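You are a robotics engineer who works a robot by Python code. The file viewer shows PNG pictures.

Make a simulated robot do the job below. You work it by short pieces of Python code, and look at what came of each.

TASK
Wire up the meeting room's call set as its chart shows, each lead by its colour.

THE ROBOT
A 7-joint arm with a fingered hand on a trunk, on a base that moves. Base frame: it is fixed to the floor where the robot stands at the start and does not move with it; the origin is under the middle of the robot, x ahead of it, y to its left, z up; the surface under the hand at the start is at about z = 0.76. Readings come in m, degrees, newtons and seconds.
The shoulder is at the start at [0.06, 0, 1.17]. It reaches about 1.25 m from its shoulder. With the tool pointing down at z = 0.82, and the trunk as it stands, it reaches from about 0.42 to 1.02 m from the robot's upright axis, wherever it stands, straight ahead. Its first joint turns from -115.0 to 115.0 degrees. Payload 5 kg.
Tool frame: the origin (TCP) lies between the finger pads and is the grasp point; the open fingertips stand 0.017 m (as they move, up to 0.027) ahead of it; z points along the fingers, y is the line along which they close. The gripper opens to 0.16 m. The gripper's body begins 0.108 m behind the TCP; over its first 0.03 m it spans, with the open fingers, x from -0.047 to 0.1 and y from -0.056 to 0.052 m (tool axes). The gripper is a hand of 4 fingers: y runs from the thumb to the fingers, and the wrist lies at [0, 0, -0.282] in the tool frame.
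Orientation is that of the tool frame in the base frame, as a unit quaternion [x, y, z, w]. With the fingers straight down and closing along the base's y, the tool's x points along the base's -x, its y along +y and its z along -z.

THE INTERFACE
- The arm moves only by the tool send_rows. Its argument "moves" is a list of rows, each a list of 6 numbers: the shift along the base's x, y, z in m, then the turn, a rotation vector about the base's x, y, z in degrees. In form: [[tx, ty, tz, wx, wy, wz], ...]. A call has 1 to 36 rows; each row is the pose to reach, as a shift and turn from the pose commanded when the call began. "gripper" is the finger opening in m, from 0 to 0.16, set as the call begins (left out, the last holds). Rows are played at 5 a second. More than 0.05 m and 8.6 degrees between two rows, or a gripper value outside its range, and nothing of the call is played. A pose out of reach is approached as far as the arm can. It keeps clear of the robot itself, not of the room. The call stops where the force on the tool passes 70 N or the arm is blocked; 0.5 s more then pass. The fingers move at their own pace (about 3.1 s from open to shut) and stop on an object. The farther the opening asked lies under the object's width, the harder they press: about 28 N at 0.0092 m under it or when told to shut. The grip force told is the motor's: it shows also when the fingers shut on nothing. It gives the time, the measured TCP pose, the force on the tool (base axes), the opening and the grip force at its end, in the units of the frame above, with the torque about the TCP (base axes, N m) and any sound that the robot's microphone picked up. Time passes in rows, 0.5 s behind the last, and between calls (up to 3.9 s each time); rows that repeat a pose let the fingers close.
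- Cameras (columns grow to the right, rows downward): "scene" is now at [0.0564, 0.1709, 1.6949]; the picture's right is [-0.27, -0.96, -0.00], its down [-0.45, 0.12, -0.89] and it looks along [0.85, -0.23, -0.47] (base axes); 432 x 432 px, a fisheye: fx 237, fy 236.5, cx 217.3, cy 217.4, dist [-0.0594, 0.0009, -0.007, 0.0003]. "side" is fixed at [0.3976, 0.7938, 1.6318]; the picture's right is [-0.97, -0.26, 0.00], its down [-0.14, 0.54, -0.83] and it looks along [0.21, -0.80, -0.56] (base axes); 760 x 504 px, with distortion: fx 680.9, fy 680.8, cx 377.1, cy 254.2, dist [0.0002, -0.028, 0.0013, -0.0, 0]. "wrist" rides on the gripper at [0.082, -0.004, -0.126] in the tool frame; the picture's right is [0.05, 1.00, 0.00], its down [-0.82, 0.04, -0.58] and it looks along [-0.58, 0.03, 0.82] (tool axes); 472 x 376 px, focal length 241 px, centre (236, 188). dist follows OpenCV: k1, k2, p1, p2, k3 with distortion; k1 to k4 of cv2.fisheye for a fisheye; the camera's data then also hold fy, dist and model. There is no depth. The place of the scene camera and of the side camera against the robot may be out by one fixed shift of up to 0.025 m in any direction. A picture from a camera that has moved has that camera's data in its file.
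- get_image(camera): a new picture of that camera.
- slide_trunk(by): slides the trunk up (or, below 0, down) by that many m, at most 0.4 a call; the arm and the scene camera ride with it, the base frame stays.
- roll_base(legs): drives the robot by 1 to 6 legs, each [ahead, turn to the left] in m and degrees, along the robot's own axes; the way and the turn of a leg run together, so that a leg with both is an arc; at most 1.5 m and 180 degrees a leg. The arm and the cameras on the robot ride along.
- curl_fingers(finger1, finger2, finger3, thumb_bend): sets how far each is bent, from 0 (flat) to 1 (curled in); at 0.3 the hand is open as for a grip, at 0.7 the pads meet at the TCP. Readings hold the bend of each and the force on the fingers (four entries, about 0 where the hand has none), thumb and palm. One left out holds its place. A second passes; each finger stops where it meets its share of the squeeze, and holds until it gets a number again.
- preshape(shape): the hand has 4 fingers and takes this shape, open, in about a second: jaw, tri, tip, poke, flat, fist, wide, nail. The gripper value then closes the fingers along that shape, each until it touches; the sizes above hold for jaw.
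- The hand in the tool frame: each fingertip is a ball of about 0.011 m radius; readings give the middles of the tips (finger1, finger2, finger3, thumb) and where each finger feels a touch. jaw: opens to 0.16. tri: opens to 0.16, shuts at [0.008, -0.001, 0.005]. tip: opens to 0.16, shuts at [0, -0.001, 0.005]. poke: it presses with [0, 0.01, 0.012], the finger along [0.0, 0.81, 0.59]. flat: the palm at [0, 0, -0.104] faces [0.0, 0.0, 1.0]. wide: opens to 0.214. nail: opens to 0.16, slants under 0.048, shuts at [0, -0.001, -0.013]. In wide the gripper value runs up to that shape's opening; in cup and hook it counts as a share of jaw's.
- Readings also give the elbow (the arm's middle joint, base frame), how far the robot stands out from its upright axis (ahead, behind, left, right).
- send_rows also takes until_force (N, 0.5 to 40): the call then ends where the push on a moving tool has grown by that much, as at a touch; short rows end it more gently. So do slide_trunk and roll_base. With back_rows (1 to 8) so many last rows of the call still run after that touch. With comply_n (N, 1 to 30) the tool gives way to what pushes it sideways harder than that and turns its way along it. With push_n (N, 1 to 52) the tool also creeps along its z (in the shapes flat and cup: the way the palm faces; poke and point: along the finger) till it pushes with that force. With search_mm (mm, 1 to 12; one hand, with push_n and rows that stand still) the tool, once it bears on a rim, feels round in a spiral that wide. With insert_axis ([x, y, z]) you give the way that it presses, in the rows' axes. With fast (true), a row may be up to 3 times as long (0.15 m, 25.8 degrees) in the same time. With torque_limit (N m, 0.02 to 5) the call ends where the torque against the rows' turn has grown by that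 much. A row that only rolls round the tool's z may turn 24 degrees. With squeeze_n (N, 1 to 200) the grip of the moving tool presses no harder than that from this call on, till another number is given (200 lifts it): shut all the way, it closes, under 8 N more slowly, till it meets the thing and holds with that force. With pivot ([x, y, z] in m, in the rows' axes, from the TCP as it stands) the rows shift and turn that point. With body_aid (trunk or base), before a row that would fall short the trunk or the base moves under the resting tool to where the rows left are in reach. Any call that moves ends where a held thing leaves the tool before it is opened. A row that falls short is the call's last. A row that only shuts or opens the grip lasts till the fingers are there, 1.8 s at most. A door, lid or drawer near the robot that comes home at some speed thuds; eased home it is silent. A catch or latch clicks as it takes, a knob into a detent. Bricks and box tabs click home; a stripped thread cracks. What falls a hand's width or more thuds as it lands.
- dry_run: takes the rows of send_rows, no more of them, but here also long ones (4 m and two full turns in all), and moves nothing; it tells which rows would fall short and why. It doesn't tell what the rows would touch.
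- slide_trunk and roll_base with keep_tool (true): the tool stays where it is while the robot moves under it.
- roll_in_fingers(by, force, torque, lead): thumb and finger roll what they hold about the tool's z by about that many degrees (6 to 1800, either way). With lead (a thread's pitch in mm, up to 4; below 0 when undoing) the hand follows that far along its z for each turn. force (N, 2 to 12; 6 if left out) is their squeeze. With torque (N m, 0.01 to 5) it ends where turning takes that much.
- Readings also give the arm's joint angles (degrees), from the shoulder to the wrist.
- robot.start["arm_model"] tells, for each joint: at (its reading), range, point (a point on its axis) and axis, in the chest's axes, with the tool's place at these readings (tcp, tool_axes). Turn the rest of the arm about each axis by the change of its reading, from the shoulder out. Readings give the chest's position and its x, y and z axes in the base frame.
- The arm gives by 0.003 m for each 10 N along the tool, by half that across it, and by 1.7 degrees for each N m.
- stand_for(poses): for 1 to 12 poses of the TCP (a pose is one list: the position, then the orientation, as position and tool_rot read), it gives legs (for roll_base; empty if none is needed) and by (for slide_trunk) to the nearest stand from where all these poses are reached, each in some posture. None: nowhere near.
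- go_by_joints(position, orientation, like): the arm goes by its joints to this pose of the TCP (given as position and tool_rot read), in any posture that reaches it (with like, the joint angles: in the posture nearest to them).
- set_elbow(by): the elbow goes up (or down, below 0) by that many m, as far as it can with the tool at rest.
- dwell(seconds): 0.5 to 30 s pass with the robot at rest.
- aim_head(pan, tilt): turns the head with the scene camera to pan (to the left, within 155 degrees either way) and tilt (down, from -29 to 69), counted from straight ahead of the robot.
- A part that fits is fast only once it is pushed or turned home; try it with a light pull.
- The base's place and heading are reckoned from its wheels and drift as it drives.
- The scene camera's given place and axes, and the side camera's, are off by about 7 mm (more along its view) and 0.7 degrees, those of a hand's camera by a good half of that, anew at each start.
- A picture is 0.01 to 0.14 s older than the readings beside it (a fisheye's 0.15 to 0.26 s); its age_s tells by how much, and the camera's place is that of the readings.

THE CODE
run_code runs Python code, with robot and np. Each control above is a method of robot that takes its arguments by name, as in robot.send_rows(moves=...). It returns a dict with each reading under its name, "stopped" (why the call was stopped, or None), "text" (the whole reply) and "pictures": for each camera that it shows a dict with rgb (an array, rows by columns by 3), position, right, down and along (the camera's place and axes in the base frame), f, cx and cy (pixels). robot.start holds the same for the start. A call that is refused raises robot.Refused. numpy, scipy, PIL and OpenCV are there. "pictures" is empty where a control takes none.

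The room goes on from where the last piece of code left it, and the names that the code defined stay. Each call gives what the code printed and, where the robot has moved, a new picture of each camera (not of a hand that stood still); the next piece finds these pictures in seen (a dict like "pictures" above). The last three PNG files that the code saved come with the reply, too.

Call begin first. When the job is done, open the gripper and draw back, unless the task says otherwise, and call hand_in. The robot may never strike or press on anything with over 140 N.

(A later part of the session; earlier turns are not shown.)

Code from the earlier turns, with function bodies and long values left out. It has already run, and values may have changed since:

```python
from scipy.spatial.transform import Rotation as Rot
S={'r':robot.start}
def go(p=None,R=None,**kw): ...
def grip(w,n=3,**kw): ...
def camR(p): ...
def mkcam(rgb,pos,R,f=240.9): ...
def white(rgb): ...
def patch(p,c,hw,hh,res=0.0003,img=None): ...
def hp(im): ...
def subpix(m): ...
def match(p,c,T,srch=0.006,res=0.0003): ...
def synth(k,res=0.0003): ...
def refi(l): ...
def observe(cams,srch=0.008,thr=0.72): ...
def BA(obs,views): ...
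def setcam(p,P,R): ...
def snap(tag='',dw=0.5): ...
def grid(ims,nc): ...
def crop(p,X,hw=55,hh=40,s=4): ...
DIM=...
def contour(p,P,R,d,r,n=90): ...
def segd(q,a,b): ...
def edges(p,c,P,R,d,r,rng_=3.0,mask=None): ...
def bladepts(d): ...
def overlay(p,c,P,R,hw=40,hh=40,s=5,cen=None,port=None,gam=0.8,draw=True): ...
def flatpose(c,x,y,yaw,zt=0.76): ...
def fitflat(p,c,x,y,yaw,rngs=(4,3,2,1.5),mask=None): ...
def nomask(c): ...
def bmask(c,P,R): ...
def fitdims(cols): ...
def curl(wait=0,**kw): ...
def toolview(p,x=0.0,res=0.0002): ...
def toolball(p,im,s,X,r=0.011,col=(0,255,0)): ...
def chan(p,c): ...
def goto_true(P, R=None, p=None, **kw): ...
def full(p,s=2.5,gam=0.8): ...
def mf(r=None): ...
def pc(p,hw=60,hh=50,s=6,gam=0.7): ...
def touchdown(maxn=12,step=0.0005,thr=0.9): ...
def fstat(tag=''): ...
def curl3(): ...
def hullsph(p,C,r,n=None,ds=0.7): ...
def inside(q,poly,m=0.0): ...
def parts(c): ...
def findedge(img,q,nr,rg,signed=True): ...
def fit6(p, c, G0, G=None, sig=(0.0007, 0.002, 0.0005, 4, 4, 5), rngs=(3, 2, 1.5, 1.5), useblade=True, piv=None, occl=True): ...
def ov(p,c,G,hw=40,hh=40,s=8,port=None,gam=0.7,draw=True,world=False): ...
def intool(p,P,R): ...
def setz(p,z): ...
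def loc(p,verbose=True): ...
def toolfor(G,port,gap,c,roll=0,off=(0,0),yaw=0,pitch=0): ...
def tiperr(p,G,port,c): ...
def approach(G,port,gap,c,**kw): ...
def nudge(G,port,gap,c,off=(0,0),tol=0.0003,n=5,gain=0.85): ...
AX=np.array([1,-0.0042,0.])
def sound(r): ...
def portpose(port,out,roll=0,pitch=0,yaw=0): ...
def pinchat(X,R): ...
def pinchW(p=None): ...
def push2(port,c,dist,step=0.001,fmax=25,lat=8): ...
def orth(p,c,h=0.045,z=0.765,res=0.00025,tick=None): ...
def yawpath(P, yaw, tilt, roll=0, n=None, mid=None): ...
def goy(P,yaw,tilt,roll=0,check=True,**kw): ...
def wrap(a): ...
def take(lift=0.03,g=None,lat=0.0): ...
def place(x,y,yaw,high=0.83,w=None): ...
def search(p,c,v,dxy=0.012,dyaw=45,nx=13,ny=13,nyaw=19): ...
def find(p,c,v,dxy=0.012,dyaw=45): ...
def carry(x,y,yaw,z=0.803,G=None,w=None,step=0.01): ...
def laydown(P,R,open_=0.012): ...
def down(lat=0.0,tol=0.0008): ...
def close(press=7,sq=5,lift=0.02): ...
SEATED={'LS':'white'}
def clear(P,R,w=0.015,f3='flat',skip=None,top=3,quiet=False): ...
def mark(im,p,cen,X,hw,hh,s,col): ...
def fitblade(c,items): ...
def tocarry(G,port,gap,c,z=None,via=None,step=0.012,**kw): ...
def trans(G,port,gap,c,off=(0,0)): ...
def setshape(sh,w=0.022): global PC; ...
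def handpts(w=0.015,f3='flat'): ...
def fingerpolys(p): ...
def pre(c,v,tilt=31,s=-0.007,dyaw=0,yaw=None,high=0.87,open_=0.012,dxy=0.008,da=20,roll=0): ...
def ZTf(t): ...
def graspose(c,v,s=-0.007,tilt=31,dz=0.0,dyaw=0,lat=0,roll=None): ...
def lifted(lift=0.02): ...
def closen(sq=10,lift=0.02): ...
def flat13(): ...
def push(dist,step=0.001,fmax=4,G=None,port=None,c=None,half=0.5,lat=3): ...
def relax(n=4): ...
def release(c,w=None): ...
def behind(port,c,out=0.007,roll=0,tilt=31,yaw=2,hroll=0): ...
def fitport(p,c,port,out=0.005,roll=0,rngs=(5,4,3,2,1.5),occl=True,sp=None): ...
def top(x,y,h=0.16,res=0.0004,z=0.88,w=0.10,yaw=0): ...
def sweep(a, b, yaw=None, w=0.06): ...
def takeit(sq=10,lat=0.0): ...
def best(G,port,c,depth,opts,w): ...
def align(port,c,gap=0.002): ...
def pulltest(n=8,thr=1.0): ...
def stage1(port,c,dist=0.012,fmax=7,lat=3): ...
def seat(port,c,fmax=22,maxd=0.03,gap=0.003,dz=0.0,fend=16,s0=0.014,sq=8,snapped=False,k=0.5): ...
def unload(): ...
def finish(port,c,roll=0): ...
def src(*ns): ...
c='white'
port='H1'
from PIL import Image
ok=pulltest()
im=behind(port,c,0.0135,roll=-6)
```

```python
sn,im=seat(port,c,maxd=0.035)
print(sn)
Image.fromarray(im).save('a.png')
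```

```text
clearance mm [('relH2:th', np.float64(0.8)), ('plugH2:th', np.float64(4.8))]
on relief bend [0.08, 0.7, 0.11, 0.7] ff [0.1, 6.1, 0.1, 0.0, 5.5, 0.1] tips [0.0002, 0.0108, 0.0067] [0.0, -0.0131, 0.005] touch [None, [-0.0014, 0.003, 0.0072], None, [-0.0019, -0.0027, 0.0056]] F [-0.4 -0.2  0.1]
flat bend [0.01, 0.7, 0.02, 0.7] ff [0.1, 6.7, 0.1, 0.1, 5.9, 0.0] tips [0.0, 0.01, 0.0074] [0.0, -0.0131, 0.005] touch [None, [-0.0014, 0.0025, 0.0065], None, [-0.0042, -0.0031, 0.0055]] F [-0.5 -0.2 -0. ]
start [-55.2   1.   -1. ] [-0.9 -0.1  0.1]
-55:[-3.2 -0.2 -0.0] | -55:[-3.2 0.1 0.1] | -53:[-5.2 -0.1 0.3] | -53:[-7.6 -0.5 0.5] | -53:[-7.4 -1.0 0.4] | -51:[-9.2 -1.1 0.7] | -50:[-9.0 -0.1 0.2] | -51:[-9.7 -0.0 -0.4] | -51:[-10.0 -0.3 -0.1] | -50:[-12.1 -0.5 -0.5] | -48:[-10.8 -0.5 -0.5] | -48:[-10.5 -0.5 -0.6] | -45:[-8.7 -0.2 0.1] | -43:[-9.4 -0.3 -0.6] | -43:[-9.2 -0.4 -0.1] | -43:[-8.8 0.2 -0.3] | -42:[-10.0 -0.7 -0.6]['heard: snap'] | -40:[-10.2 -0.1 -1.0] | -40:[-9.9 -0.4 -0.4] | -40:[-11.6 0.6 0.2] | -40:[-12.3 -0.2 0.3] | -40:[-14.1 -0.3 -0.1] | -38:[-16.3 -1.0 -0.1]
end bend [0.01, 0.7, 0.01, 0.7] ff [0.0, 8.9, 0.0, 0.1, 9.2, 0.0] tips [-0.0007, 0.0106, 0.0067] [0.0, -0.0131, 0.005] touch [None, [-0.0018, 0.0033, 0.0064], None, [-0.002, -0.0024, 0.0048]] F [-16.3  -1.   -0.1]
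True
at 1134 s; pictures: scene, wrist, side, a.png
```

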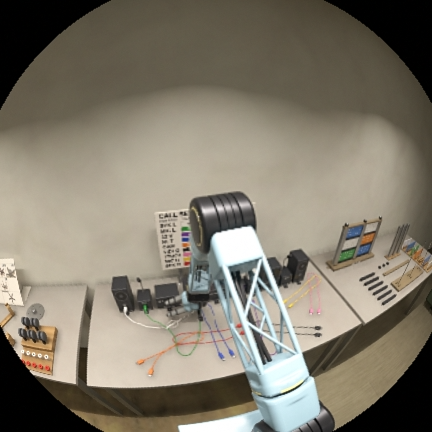

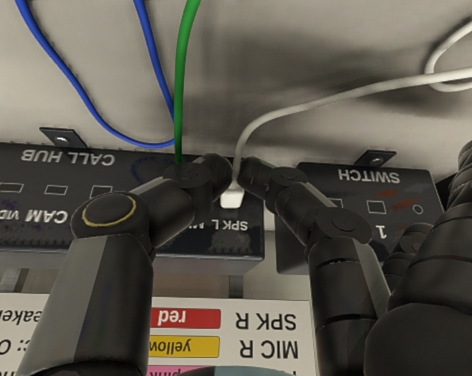

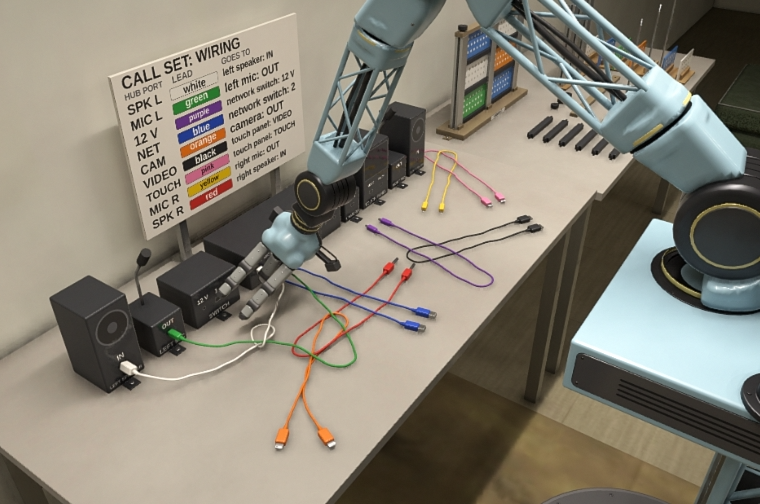

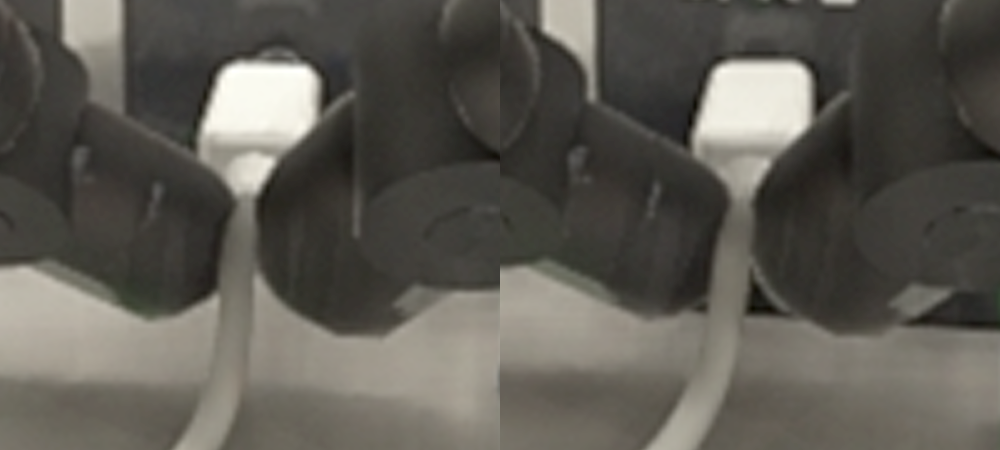

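```python
def finish(port,c,roll=0,w=0.011):
    unload(); grip(w,2)
    go(S['cmd'][0]+[-0.010,0,0.024],step=0.005,quiet=True); grip(0.024,2)
    p=snap('look'); loc(p,False); b=fitport(p,c,port,0.0,roll,rngs=(3,2,1.5)); SEATED[port]=c
    return ov(p,c,portpose(port,0,*b[1:]),35,45,5,port=port,world=True,gam=0.6)
im=finish(port,c,-5); Image.fromarray(im).save('a.png')
p,o=top(0.77,0.04,w=0.10); 
fitport(p,'green','H2',0.0,18,rngs=(3,2,1.5)); fitport(p,'white','H1',0.0,-5,rngs=(3,2,1.5))
Image.fromarray(np.hstack([ov(p,'green',portpose('H2',0,18),45,45,5,world=True),ov(p,'white',portpose('H1',0,-5),45,45,5,world=True)])).save('b.png')
p,o=top(0.75,-0.25); Image.fromarray(o).save('c.png')
print(find(p,'purple',(0.808,-0.233,-12))); print(find(p,'purple',(0.798,-0.276,-5)))
```

```text
fitport H1 out mm -1.2 roll -3.9 pitch 2.1 yaw -0.5 res 0.11 77
fitport H2 out mm 0.3 roll 17.0 pitch 0.0 yaw 2.9 res 0.12 52
fitport H1 out mm -0.0 roll -4.5 pitch 0.0 yaw -0.1 res 0.07 63
(array([  0.8067,  -0.2324, -10.4462]), 0.2027111936673679, 80)
(array([ 0.797 , -0.2753, -4.5099]), 0.12477965763931555, 80)
at 1145 s; pictures: scene, wrist, side, a.png, b.png, c.png
```

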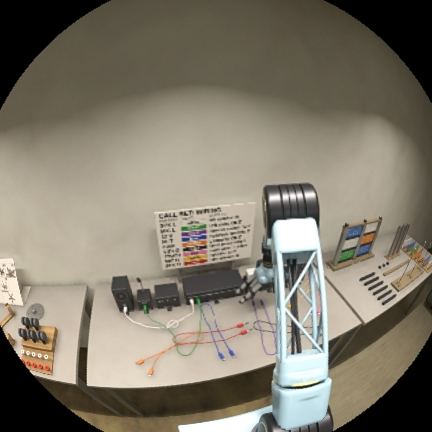

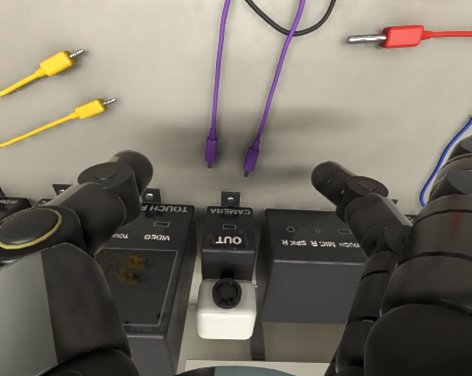

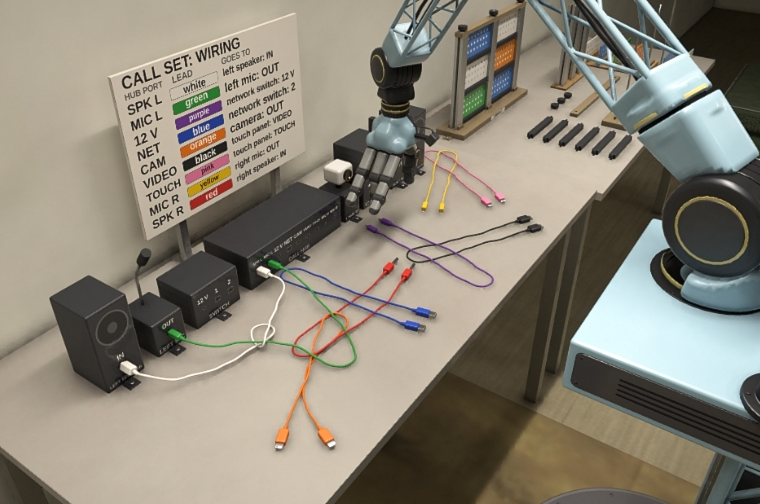

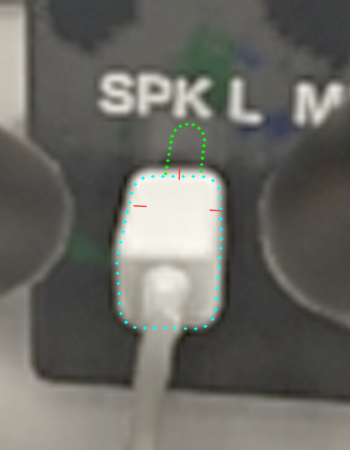

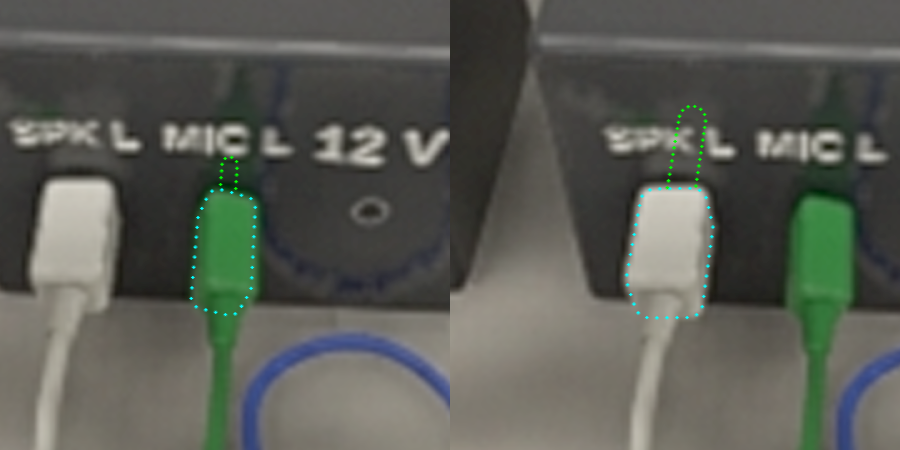

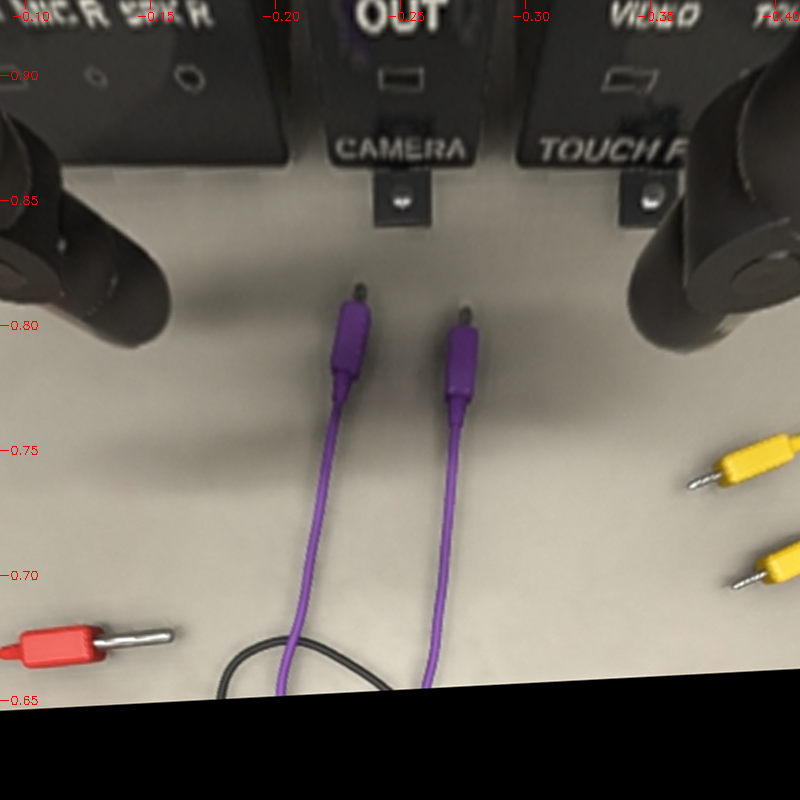

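```python
def shove(c,v,d,s=-0.010,dyaw=0,yaw=None,turn=0,tilt=5):
    if S['shape']!='tip': setshape('tip',DIM[c][1]+0.01)
    im=pre(c,v,tilt,s,dyaw,yaw,open_=0.011); v=S['pre']['v']; p=S['pre']['p']
    P,R=graspose(c,v,s,tilt,0.003,dyaw); goto_true(P,R,step=0.008,hold=3,p=p,quiet=True)
    if mf()[2]>3: raise Exception('early contact')
    touchdown(10,0.0007); go(S['cmd'][0]+[0,0,0.0012],quiet=True); grip(DIM[c][1]+0.003,3)
    r=go(S['cmd'][0]+np.r_[d,0],Rot.from_euler('z',turn,degrees=True)*S['cmd'][1],step=0.005,astep=3,hold=1,quiet=True); S['yaw']+=turn; print(mf().round(1),r['stopped'])
    grip(DIM[c][1]+0.011,2); go(S['cmd'][0]+[0,0,0.035],step=0.01,hold=1,quiet=True)
    p=snap('shoved'); v2,e,n=find(p,c,(v[0]+d[0],v[1]+d[1],v[2]+turn),0.01,30); print('now',v2,round(e,2),n)
    return v2,np.hstack([im,ov(p,c,flatpose(c,*v2),75,60,5,world=True)])
c='purple'
v1,im=shove(c,(0.8067,-0.2324,-10.4),(0.0,0.040))
Image.fromarray(im).save('a.png')
```

```text
pre [  0.8072  -0.2327 -10.3364] 0.27 73 w 0.0231
clearance mm [('HUB:f3', np.float64(12.8)), ('CAMhead:palm', np.float64(40.3))]
touchdown 4 [ 0.7897 -0.2302  0.7794] [0.34 0.14 1.85] [0.0, 0.0, 0.0, 0.0, 2.0, 0.1] [None, None, None, [0.0079, -0.0271, 0.0185]]
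[-1.   0.6  0. ] None
now [ 0.8098 -0.1896  3.6204] 0.25 80
at 1162 s; pictures: scene, wrist, side, a.png
```

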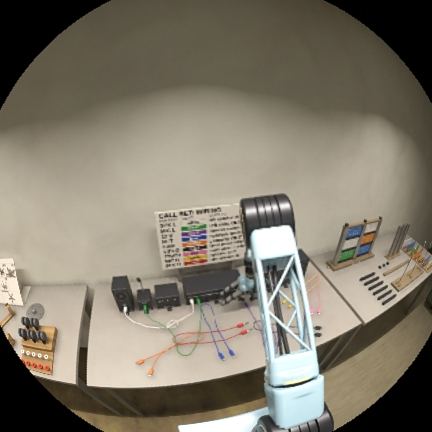

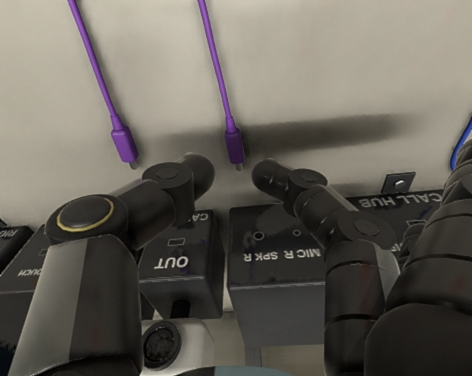

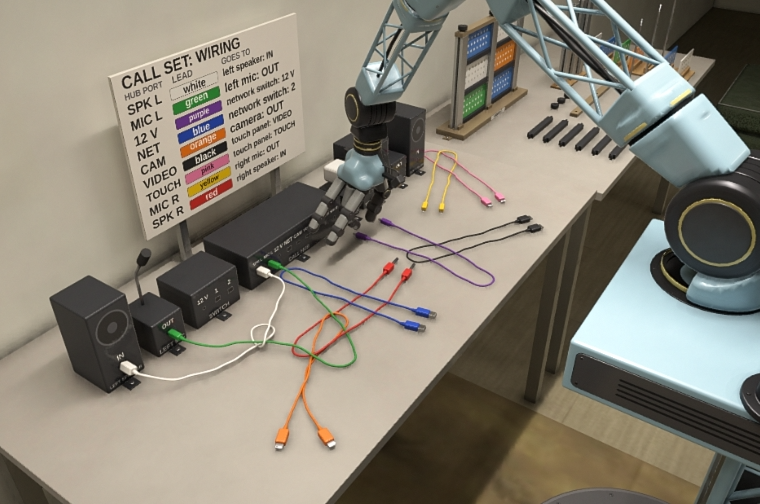

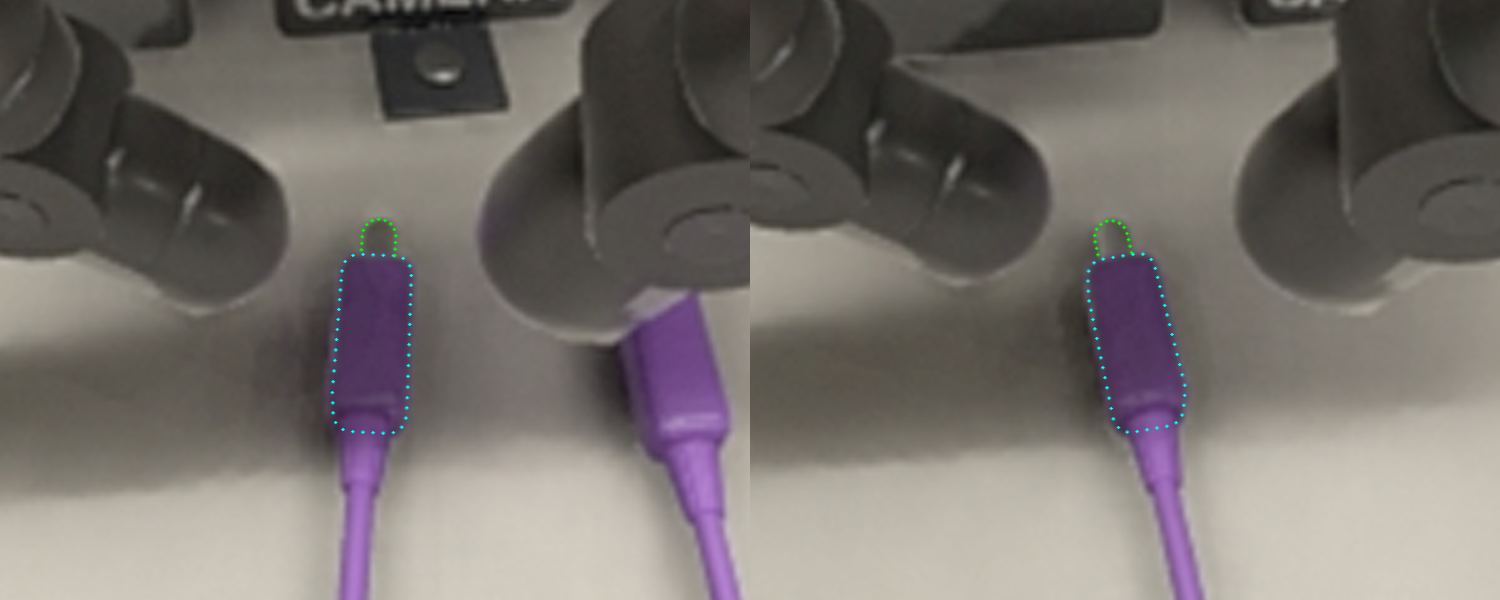

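```python
go(S['cmd'][0]+[-0.03,0,0.05],step=0.02,quiet=True)
setshape('nail',0.022)
im=pre(c,v1,tilt=11,s=-0.003,open_=0.011,roll=3.2)
Image.fromarray(im).save('a.png')
im=takeit(10); Image.fromarray(im).save('b.png')
G=S['hold']['G']
print('SW12'); best(G,'SW12',c,0.006,[(0,0,0),(3,0,0),(4,0,10),(0,0,15),(0,0,22),(3,0,22),(0,0,30)],0.011)
print('H3'); best(G,'H3',c,0.006,[(0,0,22),(3,0,22),(0,0,30),(3,0,30),(0,0,36),(3,0,36)],0.011)
```

```text
pre [ 0.8102 -0.1897  0.8735] 0.24 74 w 0.0229
clearance mm [('HUB:f3', np.float64(40.0)), ('CAMhead:palm', np.float64(54.1))]
touchdown 3 [ 0.7894 -0.1886  0.7606] [-0.1  -0.13  1.38] [0.0, 0.0, 0.1, 0.0, 1.7, 0.0] [None, None, None, [0.0082, -0.0207, -0.0019]]
down [ 0.8096 -0.1897  3.3981] 0.28 55 s -4.4 lat 1.1 h 7.5
touchdown 0 [ 0.7884 -0.1903  0.7603] [0.15 0.2  1.17] [0.0, 0.0, 0.0, 0.1, 1.0, 0.1] [None, None, None, [0.0083, -0.02, -0.0026]]
down [ 0.8102 -0.1897  2.5819] 0.49 70 s -2.7 lat -1.0 h 7.4
closed bend [0.13, 0.74, 0.25, 0.59] ff [3.5, 7.3, 0.1, 0.1, 7.5, 0.0] tips [-0.0001, 0.0134, -0.0119] [0.0001, -0.0172, -0.0135] touch [[0.0321, 0.1111, 0.0047], [0.0002, 0.0051, -0.0105], None, [0.0015, -0.0069, -0.0122]] F [-0.   1.6  3.1]
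lift bend [0.21, 0.74, 0.28, 0.59] ff [0.0, 7.4, 0.1, 0.0, 7.6, 0.0] tips [-0.0001, 0.0134, -0.0119] [0.0001, -0.0172, -0.0135] touch [None, [0.0002, 0.005, -0.0112], None, [0.0006, -0.0074, -0.012]] F [-0.  -0.2 -0.5]
fit6 d(mm) [-0.75 -1.21 -0.53] rot(r,p,y) [-4.8  0.3 -0.4] res 0.3 n 27 16
balls from rear centre (mm) [ 3.9 13.6  8.9] [  3.  -16.9   6.2] hand vs plug ytr [-1.  11.2  7.9]
flat bend [0.0, 0.74, 0.02, 0.59] ff [0.0, 7.5, 0.0, 0.0, 7.6, 0.0] tips [-0.0001, 0.0134, -0.0119] [0.0001, -0.0172, -0.0135] touch [None, [0.0, 0.005, -0.0104], None, [0.0008, -0.0073, -0.0125]] F [ 0.1 -0.3 -0.2]
SW12
(0, 0, 0) clearance mm [('LM:f3', np.float64(-9.1)), ('LMhead:f3', np.float64(7.4))]
(3, 0, 0) clearance mm [('LM:f3', np.float64(-8.9)), ('SW:th', np.float64(12.3))]
(4, 0, 10) clearance mm [('LM:f3', np.float64(7.1)), ('SW:th', np.float64(11.5))]
(0, 0, 15) clearance mm [('LMhead:f3', np.float64(4.9)), ('SW:th', np.float64(14.3))]
(0, 0, 22) clearance mm [('LMhead:f3', np.float64(3.7)), ('SW:th', np.float64(14.3))]
(3, 0, 22) clearance mm [('LMhead:f3', np.float64(9.0)), ('SW:th', np.float64(12.2))]
(0, 0, 30) clearance mm [('LMhead:f3', np.float64(3.6)), ('SW:th', np.float64(14.3))]
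H3
(0, 0, 22) clearance mm [('plugH2:f2', np.float64(6.5)), ('relH2:f2', np.float64(11.0))]
(3, 0, 22) clearance mm [('plugH2:f2', np.float64(7.7)), ('HUB:th', np.float64(12.1))]
(0, 0, 30) clearance mm [('plugH2:f2', np.float64(9.3)), ('relH2:f2', np.float64(13.7))]
(3, 0, 30) clearance mm [('plugH2:f2', np.float64(10.7)), ('HUB:th', np.float64(12.2))]
(0, 0, 36) clearance mm [('HUB:palm', np.float64(9.6)), ('plugH2:f2', np.float64(11.2))]
(3, 0, 36) clearance mm [('HUB:palm', np.float64(5.5)), ('plugH2:f2', np.float64(12.7))]
at 1193 s; pictures: scene, wrist, side, a.png, b.png
```

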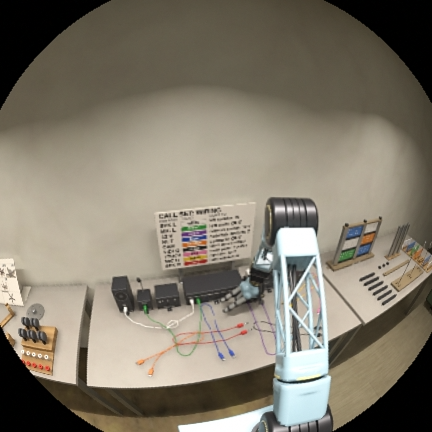

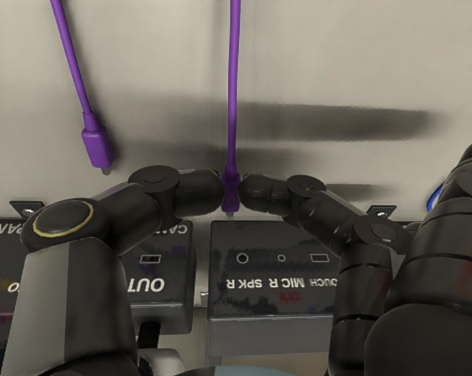

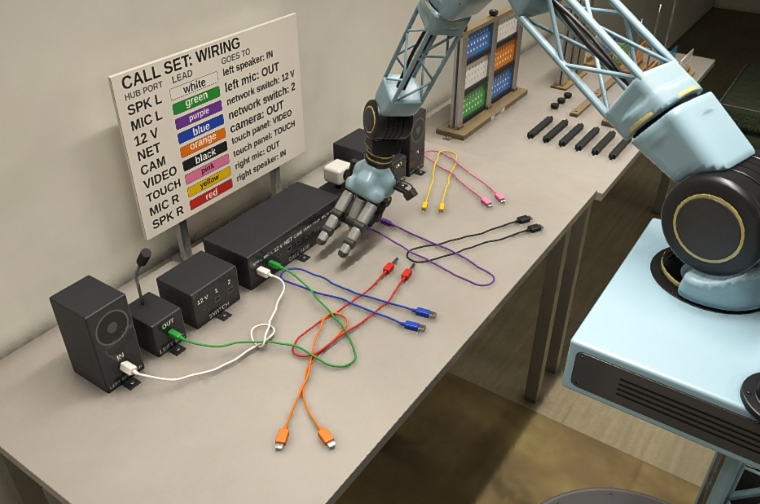

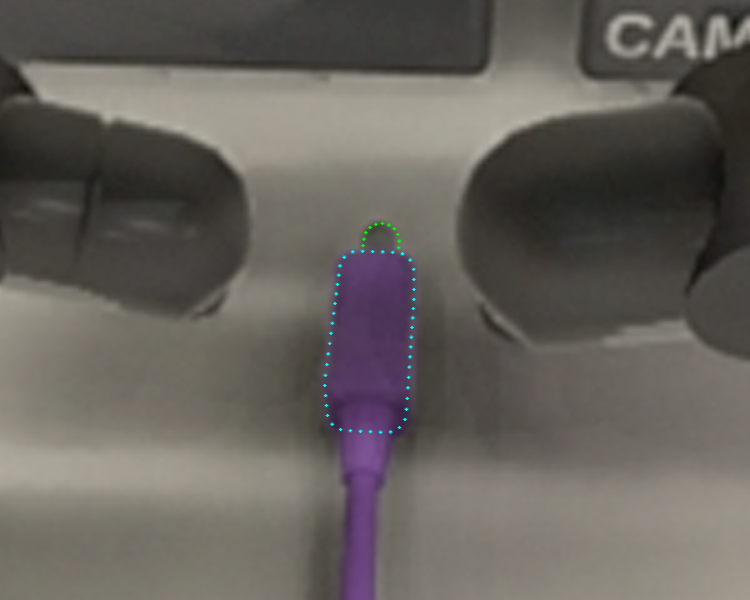

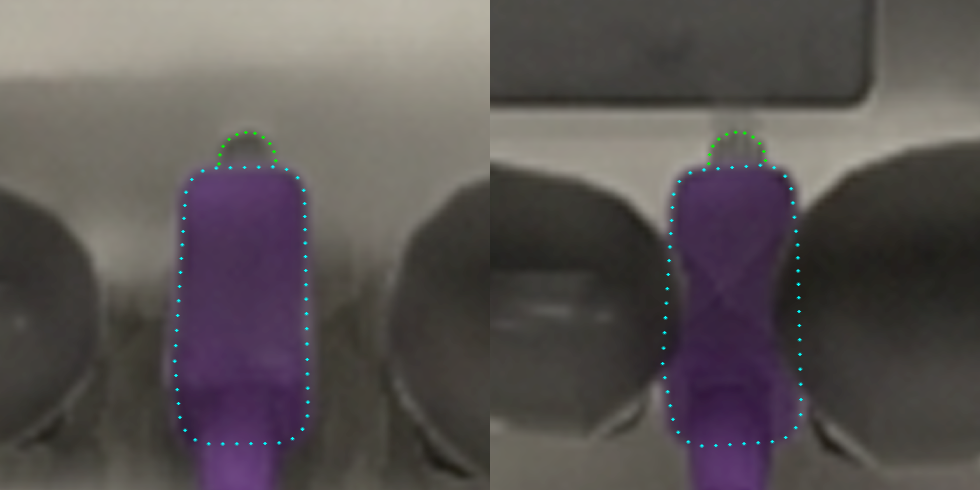

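```python
port='SW12'
go(S['cmd'][0]+[-0.03,0,0.05],step=0.01,quiet=True)
p=tocarry(G,port,0.07,c,z=0.90,via=[(0.72,-0.12,0.97),(0.72,0.05,0.97)],yaw=2,pitch=0,roll=14)
im=align(port,c); Image.fromarray(im).save('a.png')
```

```text
carried bend [0.0, 0.74, 0.02, 0.59] ff [0.1, 7.1, 0.1, 0.0, 7.5, 0.0] tips [-0.0001, 0.0134, -0.0119] [0.0001, -0.0172, -0.0135] touch [None, [0.0005, 0.0055, -0.0099], None, [0.0009, -0.0068, -0.0119]] F [ 0.1 -0.2 -0.5]
loc 8 shift [0.47 0.62 0.34] res 0.06 ['L_LM', 'SW12', 'L_SW12', 'L_SW1', 'L_SW2', 'N1_-1', 'N2_-1', 'N2_1']
fit6 d(mm) [-0.49 -1.85 -0.28] rot(r,p,y) [-4.7  0.8  0.6] res 0.22 n 27 16
tip-port mm [-73.1   -0.37  -0.93] ypr [ 2.8 -0.1 14.2]
tip-port mm [-16.46   0.71  -0.47] ypr [ 2.8 -0.1 14.2]
tip-port mm [-5.   -0.53  0.14] ypr [ 2.8 -0.1 14.3]
tip-port mm [-2.55 -0.01 -0.2 ] ypr [ 2.9 -0.2 14.3]
at 1215 s; pictures: scene, wrist, side, a.png
```

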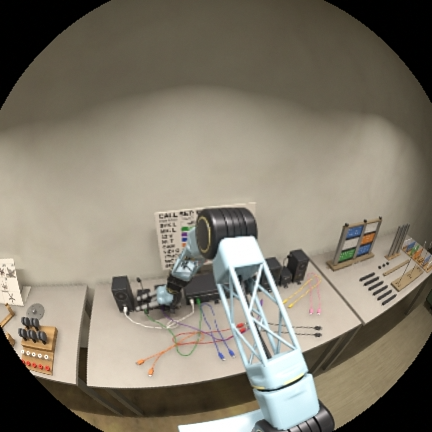

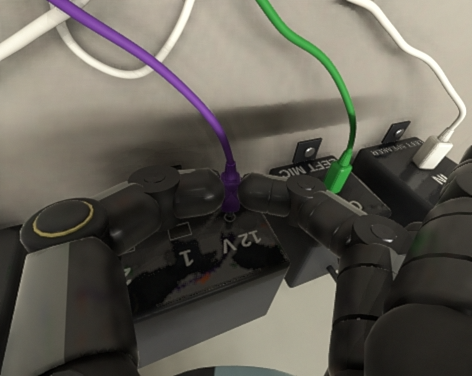

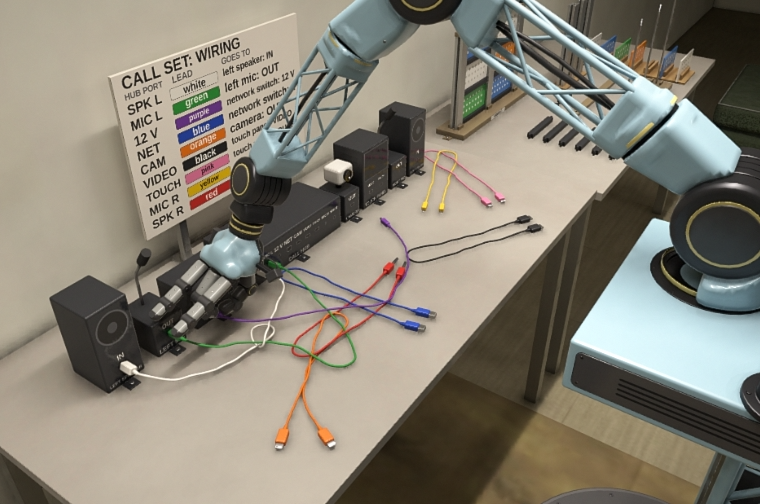

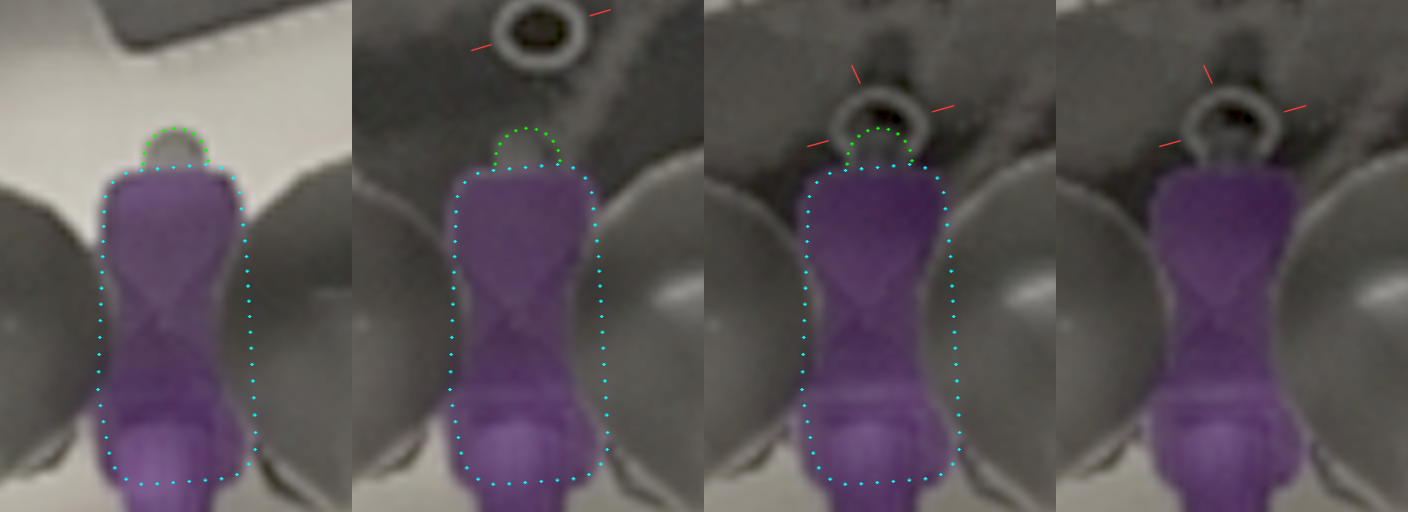

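```python
e,im=stage1(port,c,0.011,fmax=6.0)
Image.fromarray(im).save('a.png')
```

```text
-2.0:[0.2 -0.1 -0.2] f2 7.1 th 7.5 | -0.7:[-0.0 -0.5 -0.4] f2 7.0 th 7.4 | 0.5:[-0.8 -0.1 0.0] f2 7.3 th 7.4 | 0.8:[-1.6 -0.0 0.3] f2 7.5 th 7.5 | 1.4:[-2.0 0.1 0.5] f2 7.6 th 7.7 | 2.5:[-2.7 -0.4 0.4] f2 7.4 th 7.8 | 2.2:[-4.5 -0.2 0.2] f2 7.8 th 7.9 | 2.3:[-4.6 -0.6 1.0] f2 7.6 th 7.9 | 4.9:[-5.8 -0.8 0.7] f2 7.7 th 8.4 | 5.3:[-8.3 -1.0 1.0] f2 8.3 th 8.8
tip-port mm [ 5.09 -0.06  0.14] ypr [ 2.8 -0.1 14.2]
 bend [0.0, 0.74, 0.02, 0.59] ff [0.0, 8.4, 0.0, 0.1, 8.8, 0.0] tips [-0.0003, 0.012, -0.0128] [0.0001, -0.0172, -0.0135] touch [None, [-0.0006, 0.0049, -0.011], None, [0.0007, -0.0073, -0.0117]] F [-7.7 -1.1  1.4]
at 1224 s; pictures: scene, wrist, side, a.png
```

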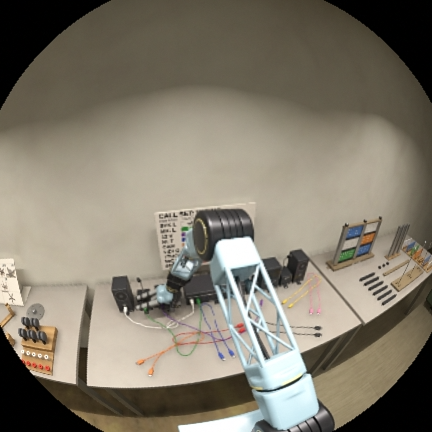

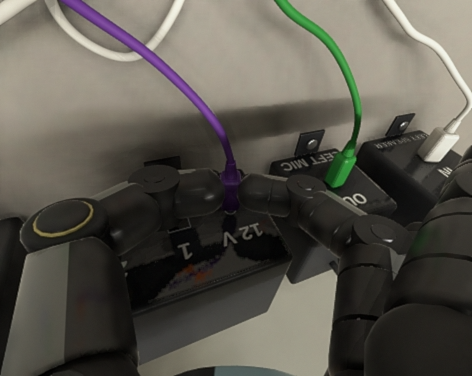

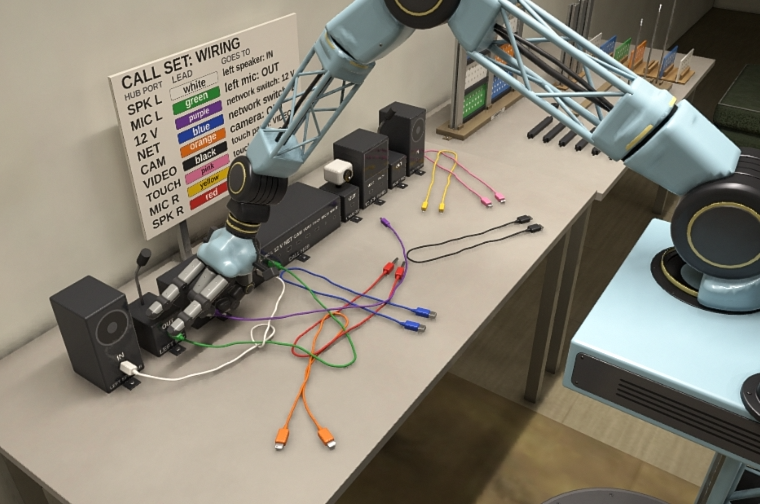

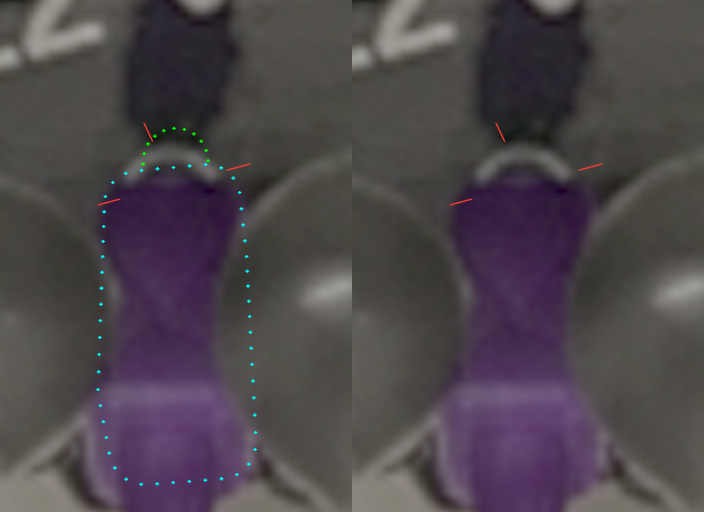

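```python
ok=pulltest(n=10); print(ok)
p=snap('in'); loc(p,False); G2=fit6(p,c,S['hold']['G0'],G,useblade=False,sig=(0.002,0.002,0.0007,5,4,5)); tiperr(p,G2,port,c)
Image.fromarray(np.hstack([ov(p,c,G2,22,32,8,port=port,draw=d,gam=0.55) for d in(1,0)])).save('a.png')
```

```text
pull [np.float64(-6.0), np.float64(-4.3), np.float64(-2.7), np.float64(-0.6), np.float64(1.6)]
True
fit6 d(mm) [-3.   -0.96 -0.12] rot(r,p,y) [-4.6  1.8  0.1] res 0.22 n 9 0
tip-port mm [ 1.42  0.28 -0.18] ypr [ 2.6 -1.3 14.2]
at 1229 s; pictures: scene, wrist, side, a.png
```

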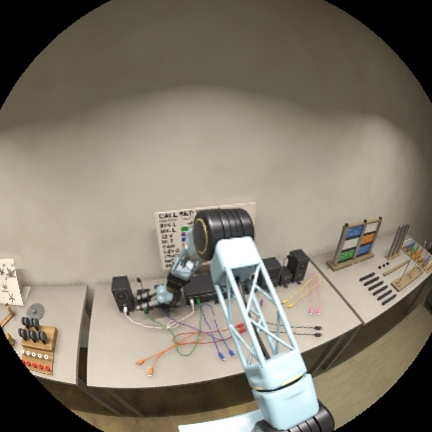

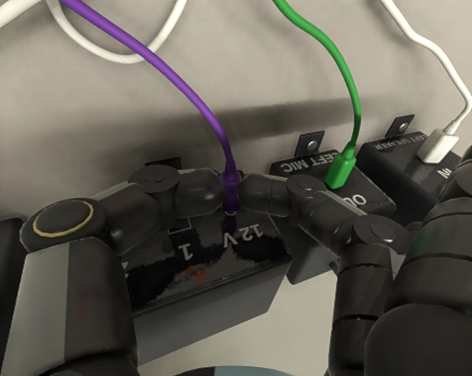

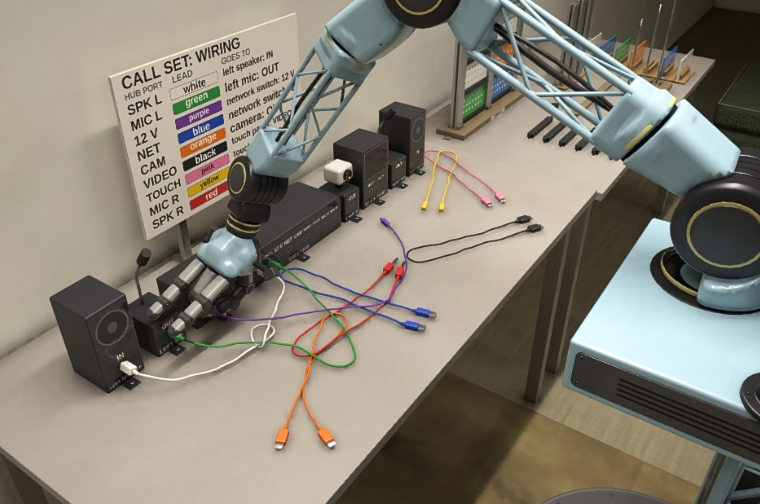

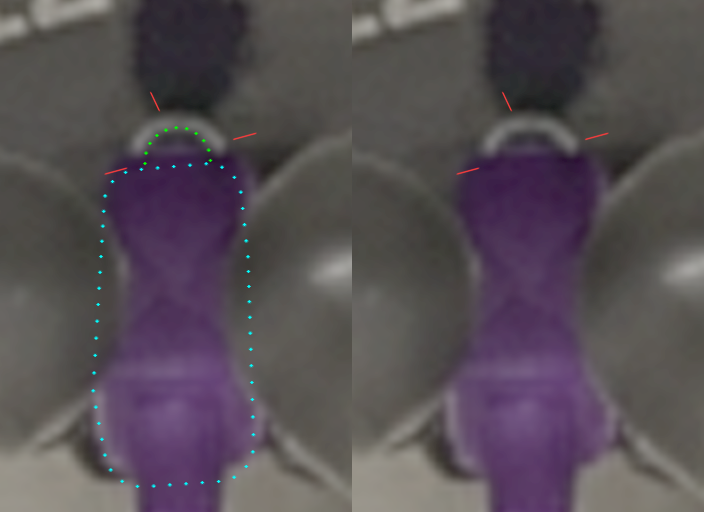

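```python
go(S['cmd'][0]+AX*0.002,hold=2,quiet=True)
e,im=stage1(port,c,0.005,fmax=9.5)
Image.fromarray(im).save('a.png')
```

```text
4.9:[-3.5 0.1 0.6] f2 7.8 th 8.1 | 4.9:[-4.9 -0.6 0.7] f2 7.6 th 8.0 | 5.0:[-7.8 -1.0 1.3] f2 8.0 th 8.8 | 7.9:[-6.9 -1.1 1.7] f2 7.6 th 8.0 | 7.9:[-6.6 -1.1 1.5] f2 7.4 th 8.0
tip-port mm [7.16 0.53 0.57] ypr [ 2.8 -0.1 14.2]
 bend [0.0, 0.74, 0.02, 0.59] ff [0.0, 7.4, 0.0, 0.0, 8.0, 0.1] tips [-0.0003, 0.012, -0.0128] [0.0001, -0.0172, -0.0135] touch [None, [-0.0003, 0.0044, -0.0089], None, [0.0015, -0.0084, -0.0104]] F [-6.5 -0.9  1.4]
at 1235 s; pictures: scene, wrist, side, a.png
```

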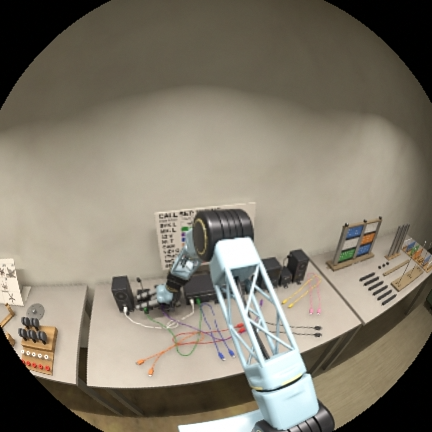

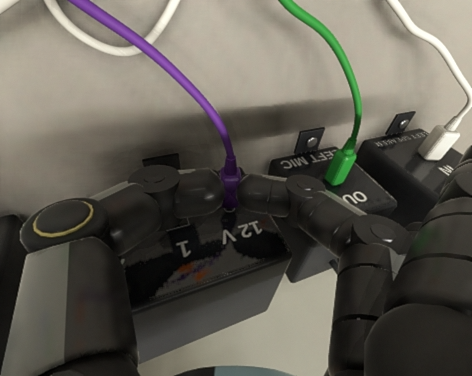

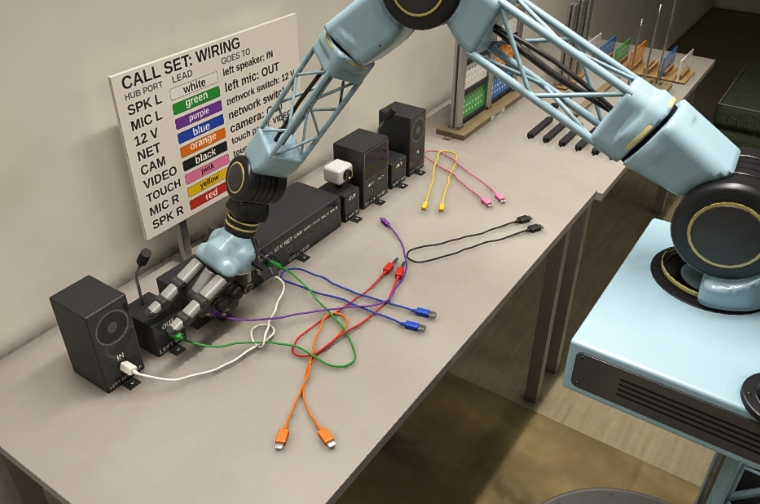

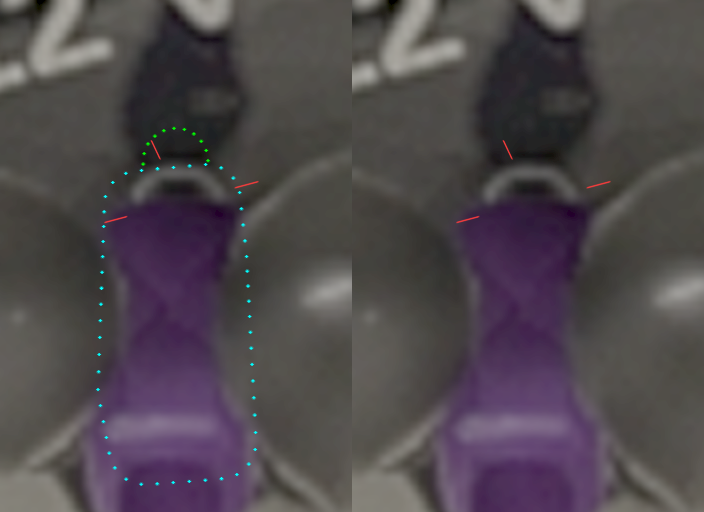

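```python
ok=pulltest(n=10,thr=0.8); print(ok)
if ok:
    release(c,DIM[c][1]+0.008)
    im=behind(port,c,0.005,roll=14); Image.fromarray(im).save('a.png')
```

```text
pull [np.float64(-6.3), np.float64(-6.2), np.float64(-3.7), np.float64(-2.5), np.float64(-1.1), np.float64(-0.1), np.float64(1.6)]
True
open bend [0.01, 0.71, 0.03, 0.56] ff [0.0, 0.1, 0.0, 0.0, 0.0, 0.0] tips [0.0001, 0.0202, -0.012] [0.0, -0.0219, -0.014] touch None F [ 0.5 -0.2 -0. ]
loc 6 shift [ 0.01 -0.54  0.12] res 0.03 ['L_SW12', 'L_H1', 'N0_-1', 'N1_-1', 'N1_1', 'N2_-1']
fitport SW12 out mm 6.4 roll 14.2 pitch 3.0 yaw 0.8 res 0.09 57
at 1260 s; pictures: scene, wrist, side, a.png
```

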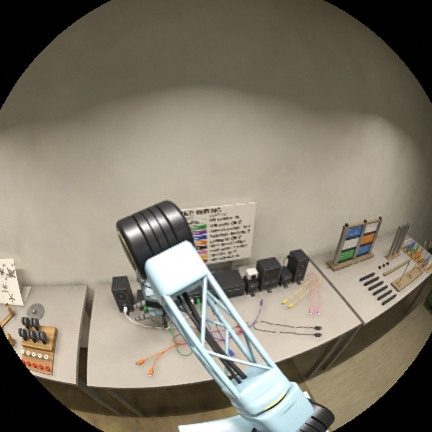

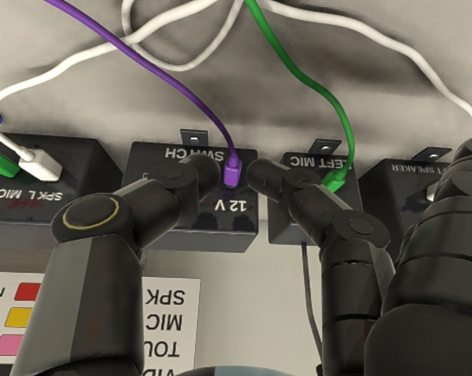

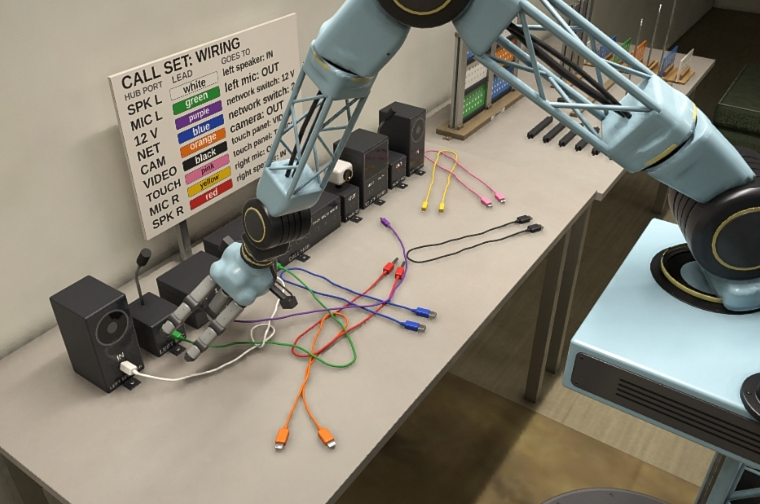

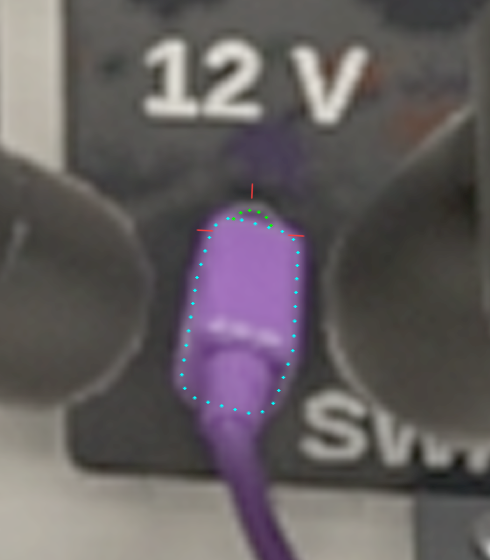

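```python
sn,im=seat(port,c,maxd=0.028)
print(sn)
Image.fromarray(im).save('a.png')
if sn:
    im=finish(port,c,14); Image.fromarray(im).save('b.png')
```

```text
clearance mm [('LM:f3', np.float64(18.4)), ('LS:f3', np.float64(27.0))]
on relief bend [0.05, 0.69, 0.06, 0.7] ff [0.1, 1.3, 0.0, 0.0, 0.7, 0.1] tips [0.0, 0.0108, 0.0069] [0.0009, -0.0121, 0.0043] touch [None, [-0.0029, 0.0025, 0.0103], None, [-0.0025, -0.0016, 0.0094]] F [-0.7 -0.2  0. ]
flat bend [0.12, 0.69, 0.15, 0.7] ff [0.0, 1.5, 0.1, 0.1, 0.9, 0.1] tips [0.0, 0.0108, 0.0069] [0.0009, -0.0121, 0.0043] touch [None, [-0.0034, 0.0029, 0.0104], None, [-0.0031, -0.0022, 0.0105]] F [-2.3 -0.  -0. ]
start [-48.8  -0.6  -1.2] [-2.8 -0.1 -0. ]
-49:[-5.2 -0.3 0.0] | -49:[-6.1 -0.4 0.2] | -49:[-7.5 -0.2 -0.3] | -48:[-9.2 -0.0 -0.3] | -48:[-10.0 -0.4 -0.1] | -47:[-11.8 0.0 -0.4] | -46:[-13.0 -0.3 0.1] | -43:[-10.1 0.2 -0.2]['heard: snap'] | -42:[-11.7 -0.5 0.2] | -42:[-13.4 -0.6 0.3] | -41:[-15.8 -0.1 -0.0] | -42:[-16.7 -1.4 0.8]
end bend [0.13, 0.69, 0.16, 0.7] ff [0.1, 4.2, 0.0, 0.0, 3.2, 0.0] tips [0.0005, 0.0121, 0.0069] [0.0009, -0.0121, 0.0043] touch [None, [-0.001, 0.0037, 0.0089], None, [-0.001, -0.0014, 0.0092]] F [-16.7  -1.4   0.8]
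True
fitport SW12 out mm 1.3 roll 12.9 pitch 0.3 yaw -0.7 res 0.09 57
at 1291 s; pictures: scene, wrist, side, a.png, b.png
```

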